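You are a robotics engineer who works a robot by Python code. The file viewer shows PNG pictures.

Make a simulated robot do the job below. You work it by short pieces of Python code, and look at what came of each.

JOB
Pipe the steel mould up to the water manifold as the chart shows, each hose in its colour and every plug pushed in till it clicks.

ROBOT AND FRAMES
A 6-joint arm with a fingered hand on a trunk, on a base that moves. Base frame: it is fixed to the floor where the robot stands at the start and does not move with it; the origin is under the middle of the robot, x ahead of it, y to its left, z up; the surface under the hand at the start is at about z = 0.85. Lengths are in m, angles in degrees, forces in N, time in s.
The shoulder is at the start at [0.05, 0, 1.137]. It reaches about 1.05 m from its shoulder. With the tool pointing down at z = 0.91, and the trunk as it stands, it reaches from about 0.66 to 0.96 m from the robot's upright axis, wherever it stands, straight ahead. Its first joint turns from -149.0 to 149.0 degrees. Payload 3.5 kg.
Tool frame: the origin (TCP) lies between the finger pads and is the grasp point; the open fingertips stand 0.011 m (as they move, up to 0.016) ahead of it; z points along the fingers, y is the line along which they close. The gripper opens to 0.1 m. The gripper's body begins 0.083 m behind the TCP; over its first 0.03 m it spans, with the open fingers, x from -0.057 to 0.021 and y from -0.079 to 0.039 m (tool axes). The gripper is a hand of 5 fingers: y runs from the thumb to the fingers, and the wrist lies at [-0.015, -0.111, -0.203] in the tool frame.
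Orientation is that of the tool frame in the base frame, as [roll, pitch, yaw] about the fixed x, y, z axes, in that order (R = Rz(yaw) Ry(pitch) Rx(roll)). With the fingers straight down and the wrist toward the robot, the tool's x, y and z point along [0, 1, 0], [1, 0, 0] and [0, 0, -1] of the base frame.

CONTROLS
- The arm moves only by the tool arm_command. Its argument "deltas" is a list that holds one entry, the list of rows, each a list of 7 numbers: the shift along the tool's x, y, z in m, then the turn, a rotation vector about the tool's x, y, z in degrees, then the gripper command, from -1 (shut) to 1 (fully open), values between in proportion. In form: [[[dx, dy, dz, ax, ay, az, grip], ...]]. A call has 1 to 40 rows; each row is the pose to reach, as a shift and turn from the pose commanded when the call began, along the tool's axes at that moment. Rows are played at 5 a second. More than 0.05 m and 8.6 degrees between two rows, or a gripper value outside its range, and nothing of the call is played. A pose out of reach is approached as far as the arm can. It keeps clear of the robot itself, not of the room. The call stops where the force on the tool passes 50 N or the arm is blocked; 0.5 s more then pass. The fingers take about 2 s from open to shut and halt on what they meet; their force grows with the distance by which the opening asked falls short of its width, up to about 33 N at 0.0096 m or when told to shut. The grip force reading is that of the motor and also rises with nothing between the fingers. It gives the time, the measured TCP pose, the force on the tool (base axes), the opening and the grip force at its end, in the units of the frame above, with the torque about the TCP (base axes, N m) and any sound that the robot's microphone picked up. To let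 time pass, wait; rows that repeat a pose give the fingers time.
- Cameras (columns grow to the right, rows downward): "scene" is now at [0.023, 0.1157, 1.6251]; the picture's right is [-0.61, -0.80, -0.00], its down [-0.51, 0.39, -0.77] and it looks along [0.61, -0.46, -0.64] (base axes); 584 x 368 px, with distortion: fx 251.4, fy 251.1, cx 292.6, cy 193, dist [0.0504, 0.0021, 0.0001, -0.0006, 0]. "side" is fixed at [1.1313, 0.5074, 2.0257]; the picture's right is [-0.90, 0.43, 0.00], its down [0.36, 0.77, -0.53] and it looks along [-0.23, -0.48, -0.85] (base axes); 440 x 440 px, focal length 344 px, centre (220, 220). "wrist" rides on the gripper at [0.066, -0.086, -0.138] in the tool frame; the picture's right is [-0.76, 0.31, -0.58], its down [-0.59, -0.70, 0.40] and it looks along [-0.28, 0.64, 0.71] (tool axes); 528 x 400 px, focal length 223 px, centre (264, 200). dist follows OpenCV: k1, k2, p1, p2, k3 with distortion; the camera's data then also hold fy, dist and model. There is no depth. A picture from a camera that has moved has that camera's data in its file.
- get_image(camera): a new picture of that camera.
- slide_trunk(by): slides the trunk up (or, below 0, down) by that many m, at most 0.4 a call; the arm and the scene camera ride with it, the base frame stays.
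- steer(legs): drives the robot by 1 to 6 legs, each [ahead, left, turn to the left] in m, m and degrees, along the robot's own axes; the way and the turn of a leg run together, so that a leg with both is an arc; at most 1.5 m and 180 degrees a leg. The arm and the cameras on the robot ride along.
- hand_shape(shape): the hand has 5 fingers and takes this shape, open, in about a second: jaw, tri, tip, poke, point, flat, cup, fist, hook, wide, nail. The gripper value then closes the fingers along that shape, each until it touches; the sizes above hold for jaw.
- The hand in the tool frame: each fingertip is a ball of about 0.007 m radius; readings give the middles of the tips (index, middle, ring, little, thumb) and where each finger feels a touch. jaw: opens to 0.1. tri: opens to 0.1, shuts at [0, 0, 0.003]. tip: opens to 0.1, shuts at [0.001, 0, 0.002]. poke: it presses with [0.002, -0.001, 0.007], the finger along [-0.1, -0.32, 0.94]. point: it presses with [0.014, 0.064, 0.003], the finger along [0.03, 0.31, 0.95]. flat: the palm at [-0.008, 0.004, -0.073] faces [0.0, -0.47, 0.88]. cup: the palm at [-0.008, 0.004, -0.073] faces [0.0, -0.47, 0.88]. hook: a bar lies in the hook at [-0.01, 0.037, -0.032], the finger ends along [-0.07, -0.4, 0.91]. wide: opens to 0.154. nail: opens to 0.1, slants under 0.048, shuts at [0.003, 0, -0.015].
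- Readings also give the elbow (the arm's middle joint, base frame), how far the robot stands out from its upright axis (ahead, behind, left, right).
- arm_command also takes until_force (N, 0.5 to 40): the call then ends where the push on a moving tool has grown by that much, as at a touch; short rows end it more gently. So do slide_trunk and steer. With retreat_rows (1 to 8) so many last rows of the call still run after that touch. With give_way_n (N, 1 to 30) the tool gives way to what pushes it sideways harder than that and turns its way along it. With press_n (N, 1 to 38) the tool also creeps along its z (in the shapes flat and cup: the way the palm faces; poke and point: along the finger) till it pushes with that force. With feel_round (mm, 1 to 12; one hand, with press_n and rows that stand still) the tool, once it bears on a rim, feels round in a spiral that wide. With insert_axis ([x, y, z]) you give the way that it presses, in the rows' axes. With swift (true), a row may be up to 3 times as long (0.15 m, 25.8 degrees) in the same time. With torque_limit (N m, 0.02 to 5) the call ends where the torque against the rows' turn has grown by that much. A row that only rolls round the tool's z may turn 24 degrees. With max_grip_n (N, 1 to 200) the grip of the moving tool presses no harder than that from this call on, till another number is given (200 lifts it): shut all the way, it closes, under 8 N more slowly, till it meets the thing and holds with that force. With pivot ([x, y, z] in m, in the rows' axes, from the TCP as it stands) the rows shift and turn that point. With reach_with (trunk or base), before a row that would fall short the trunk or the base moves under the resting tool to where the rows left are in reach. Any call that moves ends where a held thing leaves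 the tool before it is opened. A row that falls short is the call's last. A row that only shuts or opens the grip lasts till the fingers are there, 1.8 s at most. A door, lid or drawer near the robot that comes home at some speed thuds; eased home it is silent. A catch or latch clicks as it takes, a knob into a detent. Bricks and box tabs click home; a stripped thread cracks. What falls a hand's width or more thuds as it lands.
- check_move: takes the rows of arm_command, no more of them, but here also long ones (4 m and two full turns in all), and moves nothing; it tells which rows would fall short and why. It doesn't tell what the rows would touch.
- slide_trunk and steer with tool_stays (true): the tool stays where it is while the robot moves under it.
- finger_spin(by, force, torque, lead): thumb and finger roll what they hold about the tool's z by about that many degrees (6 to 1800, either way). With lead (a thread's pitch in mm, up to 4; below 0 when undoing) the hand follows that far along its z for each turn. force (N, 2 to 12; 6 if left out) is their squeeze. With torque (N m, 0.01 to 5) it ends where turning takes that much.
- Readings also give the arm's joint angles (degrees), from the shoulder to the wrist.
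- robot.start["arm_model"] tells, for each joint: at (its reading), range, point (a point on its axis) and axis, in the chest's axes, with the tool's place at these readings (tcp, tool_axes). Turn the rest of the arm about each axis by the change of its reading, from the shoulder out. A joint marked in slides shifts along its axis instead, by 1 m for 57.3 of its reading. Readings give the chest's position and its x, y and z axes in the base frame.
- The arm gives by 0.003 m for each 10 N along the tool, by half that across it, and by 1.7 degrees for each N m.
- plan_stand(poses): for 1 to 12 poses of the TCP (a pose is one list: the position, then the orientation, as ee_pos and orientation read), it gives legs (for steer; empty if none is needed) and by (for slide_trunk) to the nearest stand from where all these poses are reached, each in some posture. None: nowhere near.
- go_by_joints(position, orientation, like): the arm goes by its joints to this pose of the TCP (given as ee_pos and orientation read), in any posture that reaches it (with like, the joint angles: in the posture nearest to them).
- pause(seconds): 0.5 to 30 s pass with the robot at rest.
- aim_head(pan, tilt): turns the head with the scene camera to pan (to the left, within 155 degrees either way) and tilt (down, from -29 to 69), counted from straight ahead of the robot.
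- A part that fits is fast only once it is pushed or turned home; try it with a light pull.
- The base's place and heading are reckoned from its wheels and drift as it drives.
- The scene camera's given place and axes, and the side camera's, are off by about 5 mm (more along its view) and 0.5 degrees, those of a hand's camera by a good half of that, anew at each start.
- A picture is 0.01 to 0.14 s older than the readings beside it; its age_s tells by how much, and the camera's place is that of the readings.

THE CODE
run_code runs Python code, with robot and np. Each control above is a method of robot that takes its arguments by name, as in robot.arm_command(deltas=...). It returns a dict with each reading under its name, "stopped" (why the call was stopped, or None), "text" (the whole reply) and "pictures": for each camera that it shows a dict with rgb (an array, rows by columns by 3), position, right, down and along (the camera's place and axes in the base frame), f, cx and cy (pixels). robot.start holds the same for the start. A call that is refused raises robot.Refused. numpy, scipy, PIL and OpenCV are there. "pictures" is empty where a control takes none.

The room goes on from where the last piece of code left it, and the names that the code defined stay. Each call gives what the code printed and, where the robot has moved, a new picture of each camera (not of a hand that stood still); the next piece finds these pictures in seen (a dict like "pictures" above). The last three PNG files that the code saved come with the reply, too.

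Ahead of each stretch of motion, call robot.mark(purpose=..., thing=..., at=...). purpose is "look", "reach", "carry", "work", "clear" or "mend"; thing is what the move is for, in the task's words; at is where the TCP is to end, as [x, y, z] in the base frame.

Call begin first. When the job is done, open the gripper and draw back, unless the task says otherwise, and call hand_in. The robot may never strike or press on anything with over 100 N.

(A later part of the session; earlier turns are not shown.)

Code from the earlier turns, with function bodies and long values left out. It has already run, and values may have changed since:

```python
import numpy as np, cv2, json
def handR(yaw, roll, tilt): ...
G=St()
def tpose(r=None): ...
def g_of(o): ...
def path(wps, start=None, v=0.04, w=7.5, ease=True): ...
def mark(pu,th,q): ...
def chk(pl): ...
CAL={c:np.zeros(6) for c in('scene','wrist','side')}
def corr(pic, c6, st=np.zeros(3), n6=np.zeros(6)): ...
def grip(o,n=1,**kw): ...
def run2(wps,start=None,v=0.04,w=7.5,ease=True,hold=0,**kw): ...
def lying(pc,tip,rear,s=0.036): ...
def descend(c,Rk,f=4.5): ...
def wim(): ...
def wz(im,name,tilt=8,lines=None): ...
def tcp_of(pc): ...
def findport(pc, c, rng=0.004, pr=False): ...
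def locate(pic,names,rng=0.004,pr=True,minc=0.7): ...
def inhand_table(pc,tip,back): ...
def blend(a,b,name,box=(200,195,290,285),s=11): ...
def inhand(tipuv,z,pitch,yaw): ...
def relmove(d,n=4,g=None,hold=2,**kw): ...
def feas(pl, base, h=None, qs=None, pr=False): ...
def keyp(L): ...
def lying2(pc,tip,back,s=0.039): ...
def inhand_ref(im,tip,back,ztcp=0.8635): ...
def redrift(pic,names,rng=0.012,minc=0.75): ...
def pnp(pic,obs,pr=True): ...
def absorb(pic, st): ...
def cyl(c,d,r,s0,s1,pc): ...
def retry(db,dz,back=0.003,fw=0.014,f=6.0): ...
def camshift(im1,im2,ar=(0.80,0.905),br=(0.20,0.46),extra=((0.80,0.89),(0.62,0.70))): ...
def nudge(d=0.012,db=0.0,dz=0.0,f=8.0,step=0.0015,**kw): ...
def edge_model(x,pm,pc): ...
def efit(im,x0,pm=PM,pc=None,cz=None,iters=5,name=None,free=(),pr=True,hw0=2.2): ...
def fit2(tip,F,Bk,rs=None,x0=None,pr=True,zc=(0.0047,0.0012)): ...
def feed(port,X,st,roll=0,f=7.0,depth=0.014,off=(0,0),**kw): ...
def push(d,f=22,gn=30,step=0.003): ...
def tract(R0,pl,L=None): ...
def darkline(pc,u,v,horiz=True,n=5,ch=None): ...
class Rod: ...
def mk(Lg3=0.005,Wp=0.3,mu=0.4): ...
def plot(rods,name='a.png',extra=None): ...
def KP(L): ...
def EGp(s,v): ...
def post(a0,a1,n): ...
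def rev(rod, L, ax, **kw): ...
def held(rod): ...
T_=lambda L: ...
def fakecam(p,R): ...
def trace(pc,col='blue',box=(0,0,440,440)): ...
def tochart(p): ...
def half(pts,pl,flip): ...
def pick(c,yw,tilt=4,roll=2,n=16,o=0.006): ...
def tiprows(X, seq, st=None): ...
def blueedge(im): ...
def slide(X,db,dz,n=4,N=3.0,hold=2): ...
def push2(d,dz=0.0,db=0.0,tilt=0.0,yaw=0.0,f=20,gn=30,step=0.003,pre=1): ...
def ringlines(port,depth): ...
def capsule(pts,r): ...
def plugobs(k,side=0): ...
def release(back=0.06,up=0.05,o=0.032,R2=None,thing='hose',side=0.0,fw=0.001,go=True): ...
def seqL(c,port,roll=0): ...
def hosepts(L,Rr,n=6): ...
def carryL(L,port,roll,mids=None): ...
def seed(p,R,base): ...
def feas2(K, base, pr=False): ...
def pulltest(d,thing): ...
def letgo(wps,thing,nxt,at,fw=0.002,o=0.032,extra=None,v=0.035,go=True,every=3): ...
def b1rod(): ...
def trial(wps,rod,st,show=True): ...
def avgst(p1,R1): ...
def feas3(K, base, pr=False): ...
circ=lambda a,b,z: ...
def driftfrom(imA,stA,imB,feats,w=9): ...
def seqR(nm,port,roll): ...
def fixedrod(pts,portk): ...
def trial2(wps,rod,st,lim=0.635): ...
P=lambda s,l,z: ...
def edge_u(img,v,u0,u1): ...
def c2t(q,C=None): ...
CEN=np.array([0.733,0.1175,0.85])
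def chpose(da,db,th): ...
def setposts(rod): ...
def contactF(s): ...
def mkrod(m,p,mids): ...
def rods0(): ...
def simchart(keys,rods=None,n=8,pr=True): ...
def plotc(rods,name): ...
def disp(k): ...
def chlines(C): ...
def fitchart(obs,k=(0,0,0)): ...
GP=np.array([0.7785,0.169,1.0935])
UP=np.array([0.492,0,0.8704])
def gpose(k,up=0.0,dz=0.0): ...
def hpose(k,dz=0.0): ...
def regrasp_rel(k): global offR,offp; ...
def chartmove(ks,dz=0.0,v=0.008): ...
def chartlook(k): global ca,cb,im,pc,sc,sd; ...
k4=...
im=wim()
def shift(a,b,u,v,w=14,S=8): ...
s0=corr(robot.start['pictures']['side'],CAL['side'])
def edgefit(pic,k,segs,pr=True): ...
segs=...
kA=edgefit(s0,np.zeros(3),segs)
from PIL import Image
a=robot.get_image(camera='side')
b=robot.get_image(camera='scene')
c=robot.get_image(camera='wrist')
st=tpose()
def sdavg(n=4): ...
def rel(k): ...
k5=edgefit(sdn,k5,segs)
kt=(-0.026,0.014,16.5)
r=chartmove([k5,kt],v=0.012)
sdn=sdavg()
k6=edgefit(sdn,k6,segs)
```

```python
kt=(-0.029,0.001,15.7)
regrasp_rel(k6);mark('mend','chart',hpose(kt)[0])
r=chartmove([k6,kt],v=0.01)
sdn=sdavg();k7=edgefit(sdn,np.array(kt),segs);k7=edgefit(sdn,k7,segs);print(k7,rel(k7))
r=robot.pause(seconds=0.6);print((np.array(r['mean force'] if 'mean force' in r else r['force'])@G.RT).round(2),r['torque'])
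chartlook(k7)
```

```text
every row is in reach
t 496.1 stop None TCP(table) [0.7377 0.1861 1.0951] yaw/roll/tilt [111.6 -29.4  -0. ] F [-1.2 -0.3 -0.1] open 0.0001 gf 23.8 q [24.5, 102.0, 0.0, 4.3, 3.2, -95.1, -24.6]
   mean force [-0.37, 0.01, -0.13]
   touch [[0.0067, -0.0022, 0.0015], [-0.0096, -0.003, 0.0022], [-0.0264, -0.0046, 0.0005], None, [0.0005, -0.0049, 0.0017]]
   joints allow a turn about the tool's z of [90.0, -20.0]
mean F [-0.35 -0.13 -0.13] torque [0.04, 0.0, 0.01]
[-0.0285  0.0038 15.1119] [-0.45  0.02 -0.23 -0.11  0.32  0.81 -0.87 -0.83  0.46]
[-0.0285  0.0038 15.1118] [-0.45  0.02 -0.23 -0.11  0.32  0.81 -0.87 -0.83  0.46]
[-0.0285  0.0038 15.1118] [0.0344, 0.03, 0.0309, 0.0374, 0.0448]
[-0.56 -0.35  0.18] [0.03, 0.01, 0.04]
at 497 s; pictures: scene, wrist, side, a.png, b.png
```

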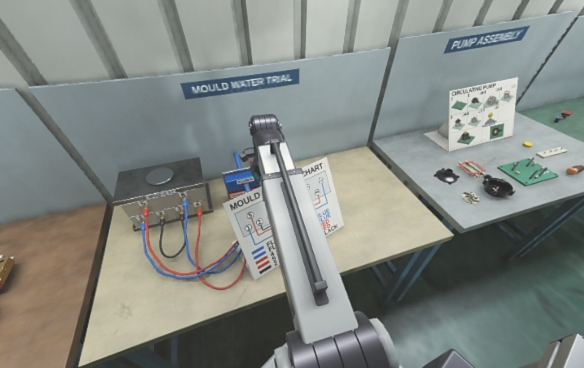

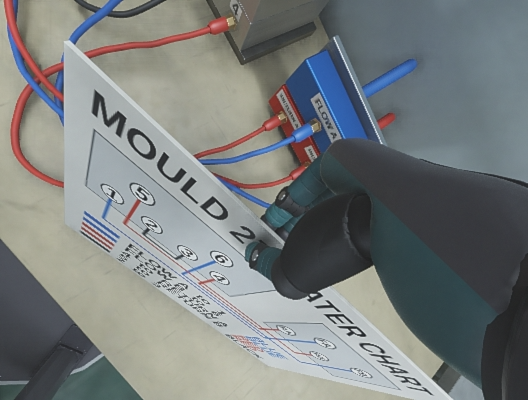

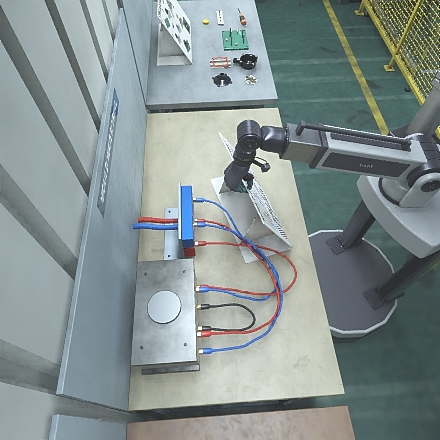

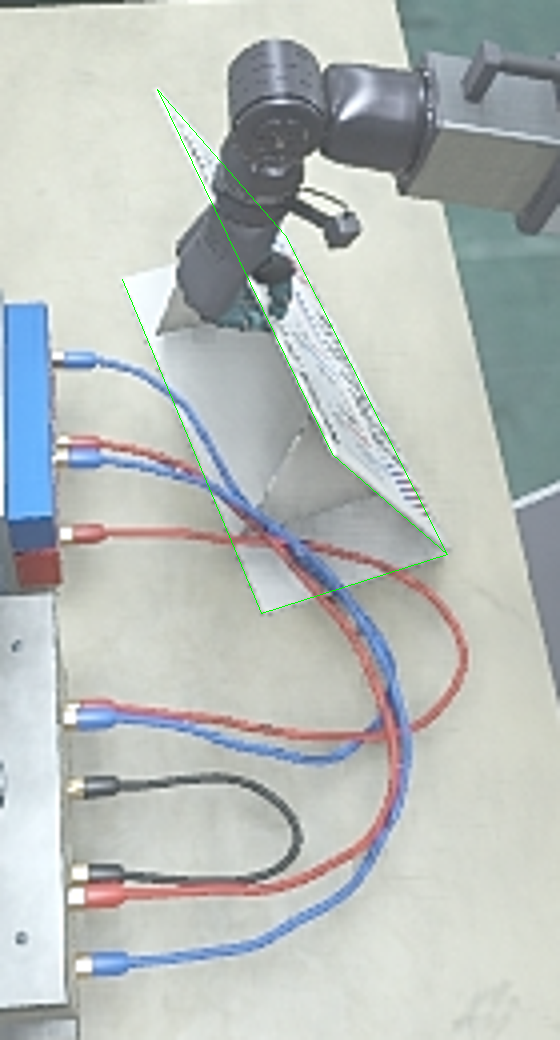

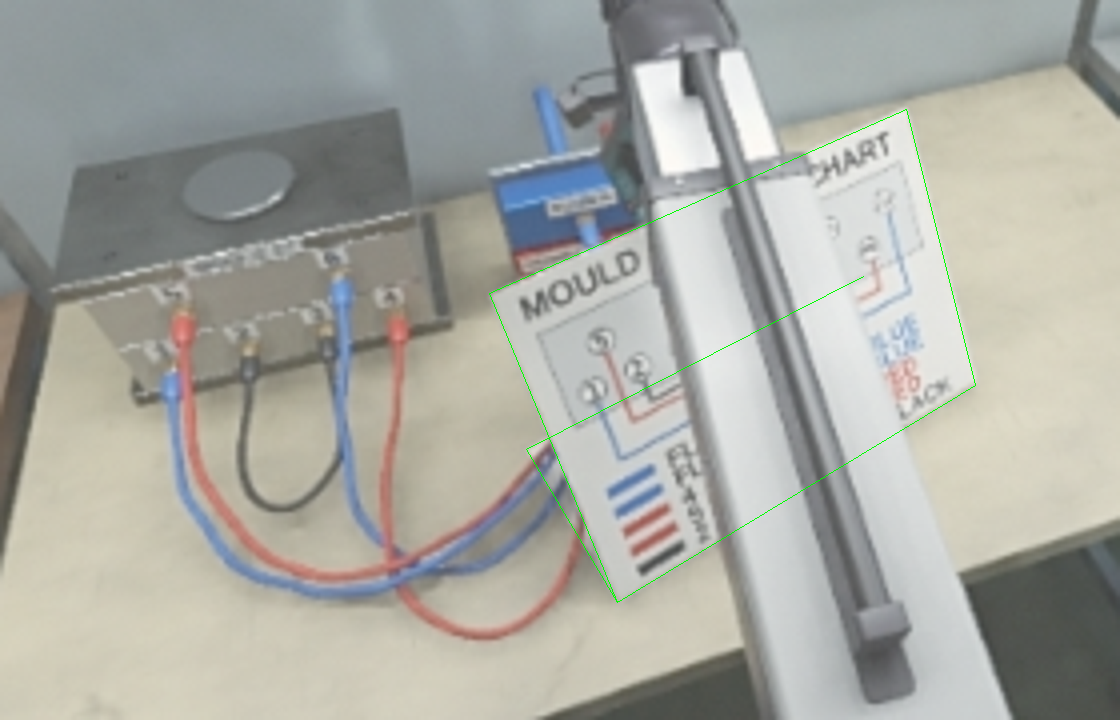

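```python
kt=(-0.0305,-0.001,15.2)
regrasp_rel(k7);mark('mend','chart',hpose(kt)[0])
r=chartmove([k7,kt],v=0.006)
sdn=sdavg();k8=edgefit(sdn,np.array(kt),segs);print(k8,rel(k8))
mark('clear','chart',tpose()[0])
r=grip(0.035,n=4)
sdn=sdavg();k9=edgefit(sdn,k8,segs);k9=edgefit(sdn,k9,segs);print(k9,rel(k9))
chartlook(k9)
```

```text
every row is in reach
t 497.6 stop None TCP(table) [0.7349 0.1814 1.0946] yaw/roll/tilt [111.6 -29.4  -0. ] F [-1.  -0.7  0.4] open 0.0001 gf 23.6 q [24.9, 102.1, 0.0, 4.2, 3.2, -95.2, -25.1]
   mean force [-0.4, -0.54, -0.05]
   touch [[0.0072, -0.0022, 0.0011], [-0.0088, -0.0033, 0.0031], [-0.0269, -0.0048, 0.0005], None, [0.0007, -0.0051, 0.0026]]
   joints allow a turn about the tool's z of [100.0, -20.0]
mean F [-0.18 -0.65 -0.05] torque [0.06, 0.0, 0.06]
[-0.0318 -0.0013 15.4265] [ 0.05  0.02 -0.07 -0.26  0.32  0.02 -0.61 -0.85  0.48]
[-0.0318 -0.0013 15.4265] [0.0404, 0.0346, 0.0339, 0.0383, 0.0447]
t 500.0 stop None TCP(table) [0.7351 0.1818 1.0947] yaw/roll/tilt [111.4 -29.4  -0.1] F [-0.   0.6 -0.1] open 0.0341 gf 0.2 q [24.9, 102.1, 0.0, 4.2, 3.1, -95.2, -25.0]
   mean force [-0.15, -0.11, -0.18]
   joints allow a turn about the tool's z of [100.0, -20.0]
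tips [[0.0063, 0.0242, 0.0031], [-0.0109, 0.0249, 0.0035], [-0.0277, 0.0253, 0.0002], [-0.0428, 0.0268, -0.0104], [0.0005, -0.0247, 0.0032]]
[-0.0315 -0.0013 15.3502] [-0.08 -0.   -0.1  -0.23  0.31  0.22 -0.67 -0.86  0.47]
[-0.0315 -0.0013 15.3497] [-0.08 -0.   -0.1  -0.22  0.31  0.22 -0.67 -0.86  0.47]
[-0.0315 -0.0013 15.3497] [0.0401, 0.0344, 0.0336, 0.038, 0.0444]
at 500 s; pictures: scene, wrist, side, a.png, b.png
```

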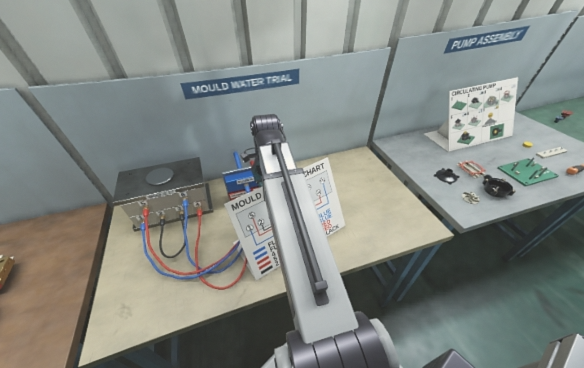

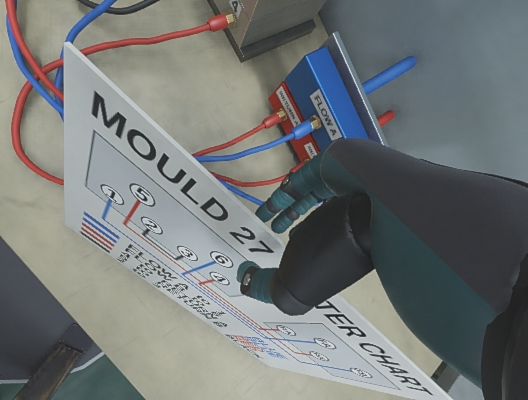

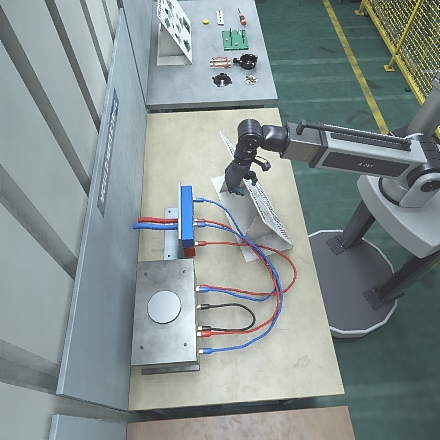

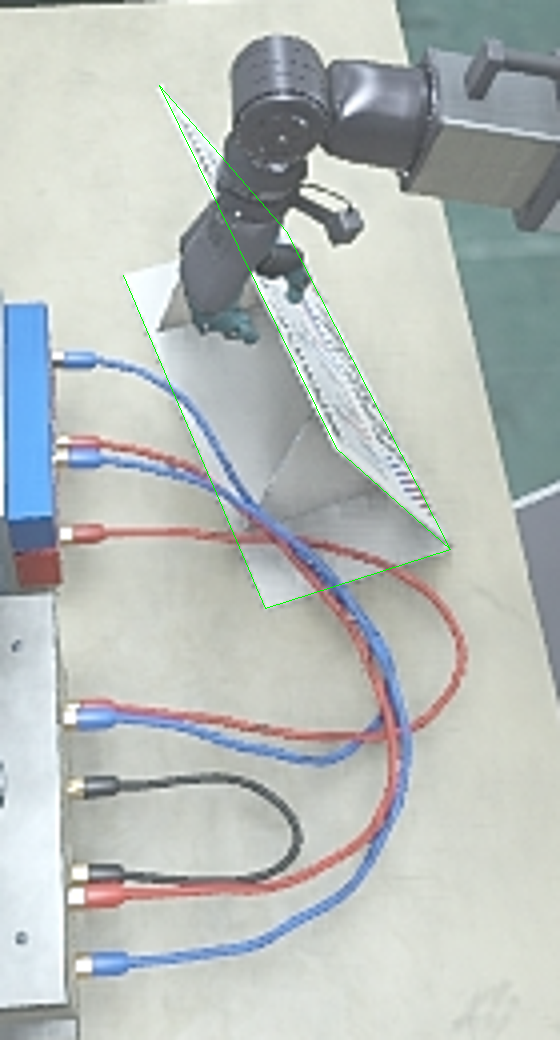

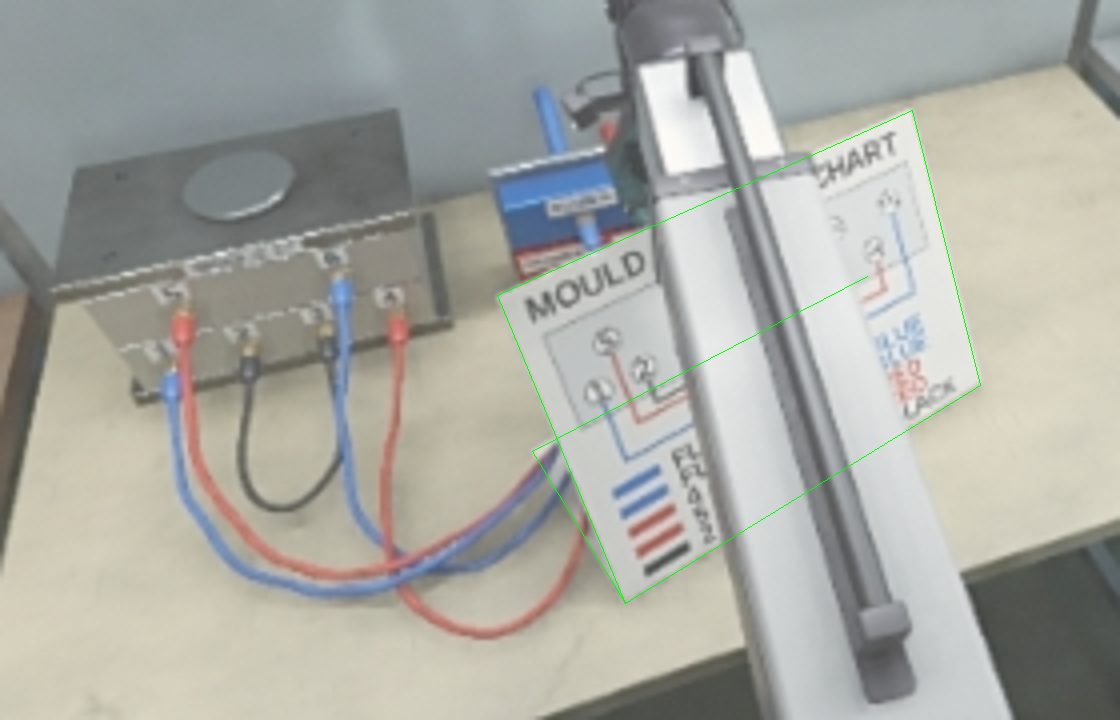

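```python
st=tpose();print(st)
zt=st[1][:,2]
p1=st[0]-zt*0.03;p2=st[0]-zt*0.05+[0,0,0.03];p3=p2+[-0.03,0,0.07];p4=p3+[-0.12,-0.05,0.04]
wps=[(p1,st[1],g_of(0.05)),(p2,st[1],g_of(0.07)),(p3,handR(105,-20,0),g_of(0.09)),(p4,handR(92,-5,0),1.0)]
pl=path(wps,start=st,v=0.03,w=5);print(len(pl),p1,p2,p3,p4);print(chk(pl))
```

```text
(array([0.7351, 0.1818, 1.0947]), array([[-0.3665,  0.8109, -0.4562],
       [ 0.9304,  0.3185, -0.1813],
       [-0.0017, -0.4909, -0.8712]]))
12 [0.7487 0.1872 1.1208] [0.7579 0.1908 1.1683] [0.7279 0.1908 1.2383] [0.6079 0.1408 1.2783]
would fall short: row 10, 11, 12 (row 10: joint 3 at its end (1 is at the shoulder); short by 0.02 m and 3.0 degrees; no clear posture reaches the last pose from here; it does with the base 0.0 m ahead and 0.1 to the left; it does with the tool turned by [5.0, 14.0, 0.0] degrees about the base axes; with reach_with the robot looks for a place from which the rows are in reach)
False
at 500 s; pictures: scene, wrist, side
```

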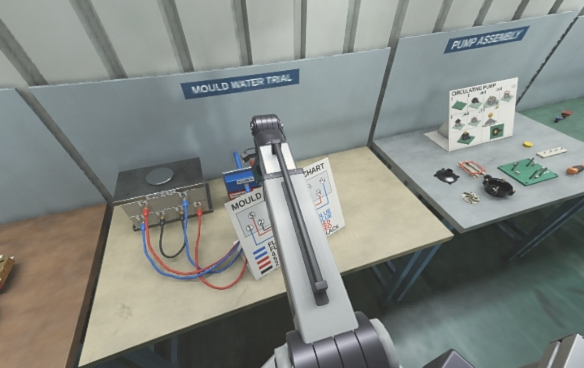

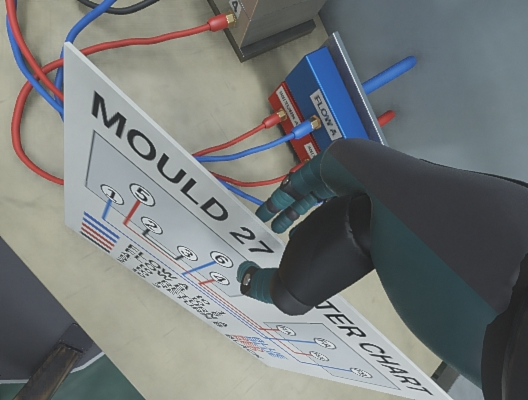

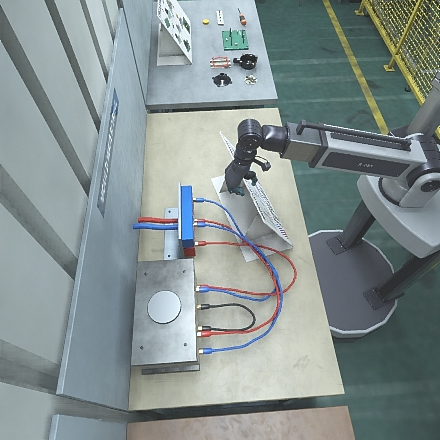

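```python
ok=False
for p4,ro in [([0.66,0.13,1.31],0),([0.68,0.12,1.32],0),([0.70,0.12,1.33],0)]:
    wps=[(p1,st[1],g_of(0.05)),(p2,st[1],g_of(0.07)),(p3,handR(105,-20,0),g_of(0.09)),(np.array(p4),handR(92,ro,0),1.0)]
    pl=path(wps,start=st,v=0.03,w=5)
    if chk(pl): ok=True;break
print(p4,len(pl))
if ok:
    mark('clear','chart',np.array(p4))
    r=run2(wps,start=st,v=0.03,w=5,hold=1)
    sdn=sdavg();k10=edgefit(sdn,k9,segs);k10=edgefit(sdn,k10,segs);print(k10,rel(k10))
    chartlook(k10)
    Image.fromarray(im['rgb']).resize((1320,1000),Image.LANCZOS).save('wr.png')
```

```text
would fall short: row 11, 12 (row 11: joint 3 at its end (1 is at the shoulder); short by 0.005 m and 1.0 degrees; the last pose is in reach with the trunk moved by -0.05 m; with reach_with the robot looks for a place from which the rows are in reach)
every row is in reach
[0.68, 0.12, 1.32] 12
t 503.6 stop None TCP(table) [0.6814 0.1191 1.3205] yaw/roll/tilt [91.9 -0.2 -0.1] F [0.4 0.4 0.1] open 0.099 gf 0.1 q [36.9, 129.2, 0.0, 0.9, 10.5, -93.8, -13.9]
   joints allow a turn about the tool's z of [80.0, -40.0]
[-0.0318 -0.0014 15.4456] [ 0.05  0.03 -0.07 -0.27  0.32  0.02 -0.62 -0.86  0.48]
[-0.0318 -0.0014 15.4462] [ 0.05  0.03 -0.07 -0.27  0.32  0.02 -0.62 -0.86  0.48]
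[-0.0318 -0.0014 15.4462] [0.0404, 0.0347, 0.0339, 0.0383, 0.0447]
at 504 s; pictures: scene, wrist, side, a.png, b.png, wr.png
```

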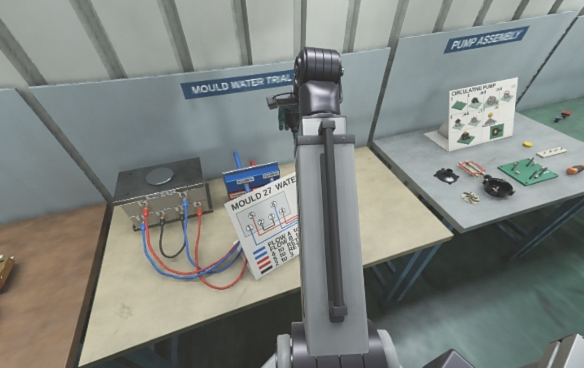

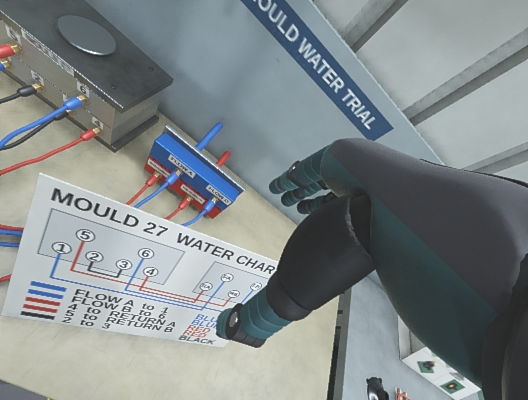

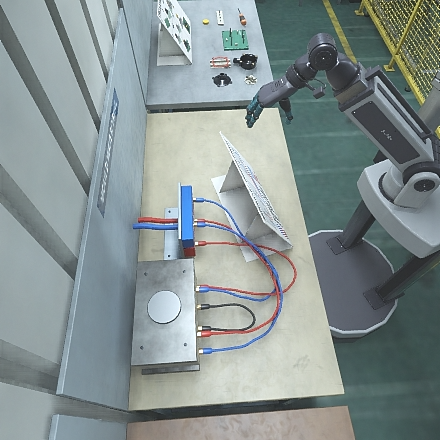

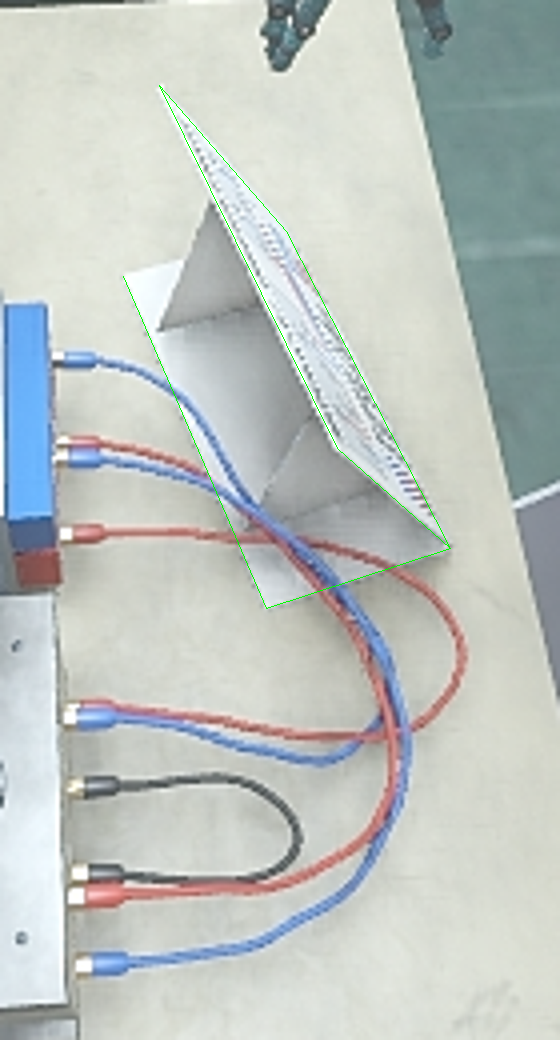

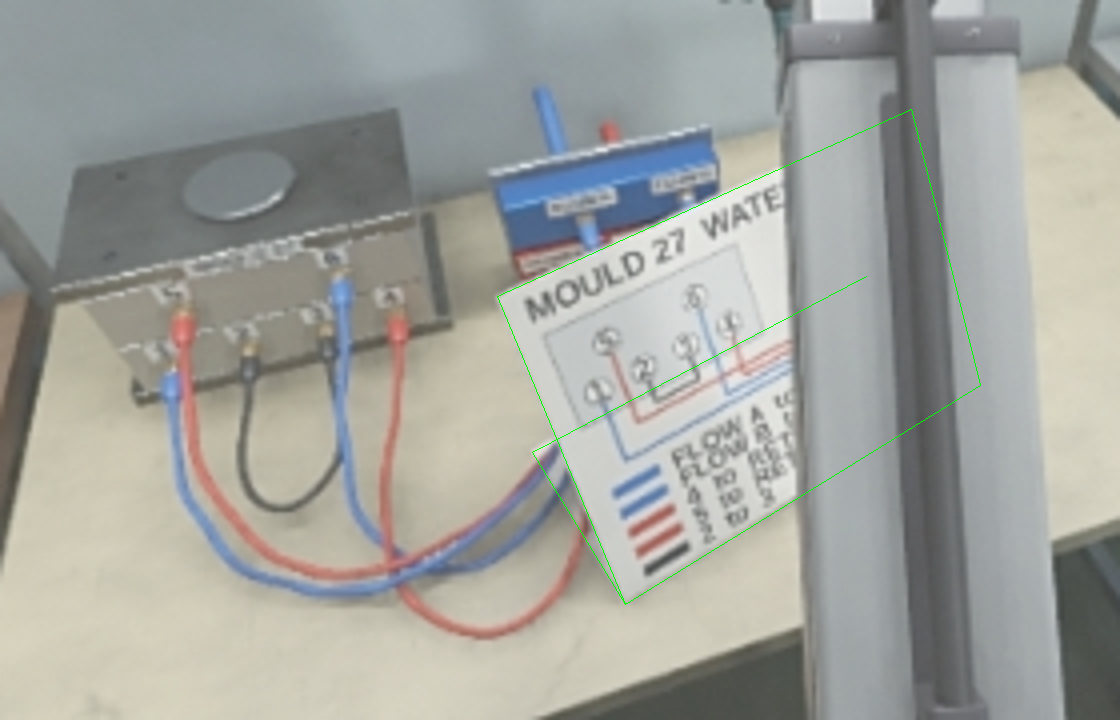

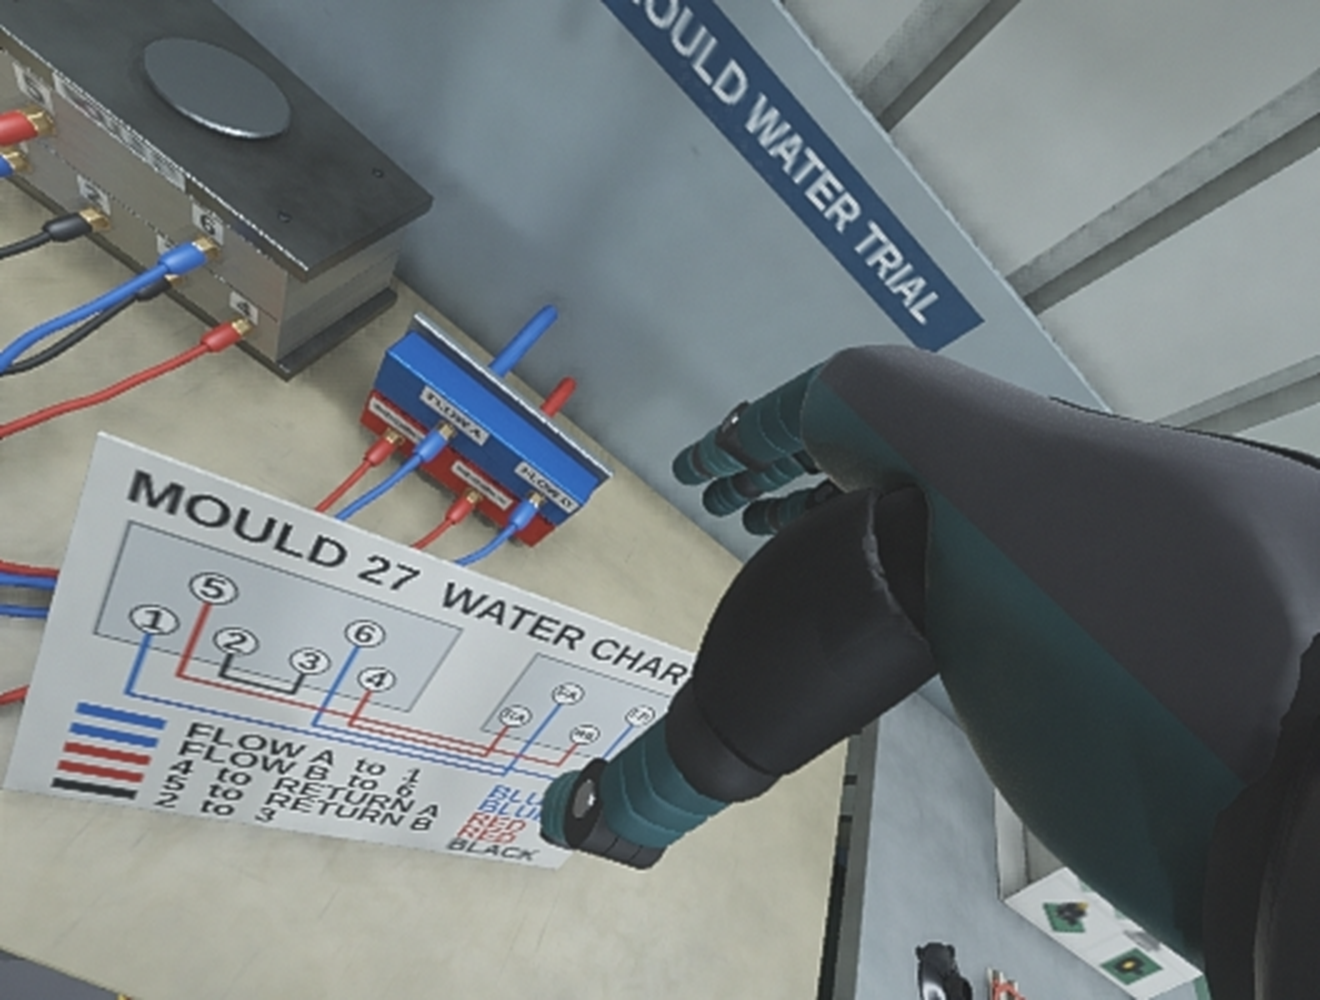

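Request:
hand_in()

```text
Handed in.
```

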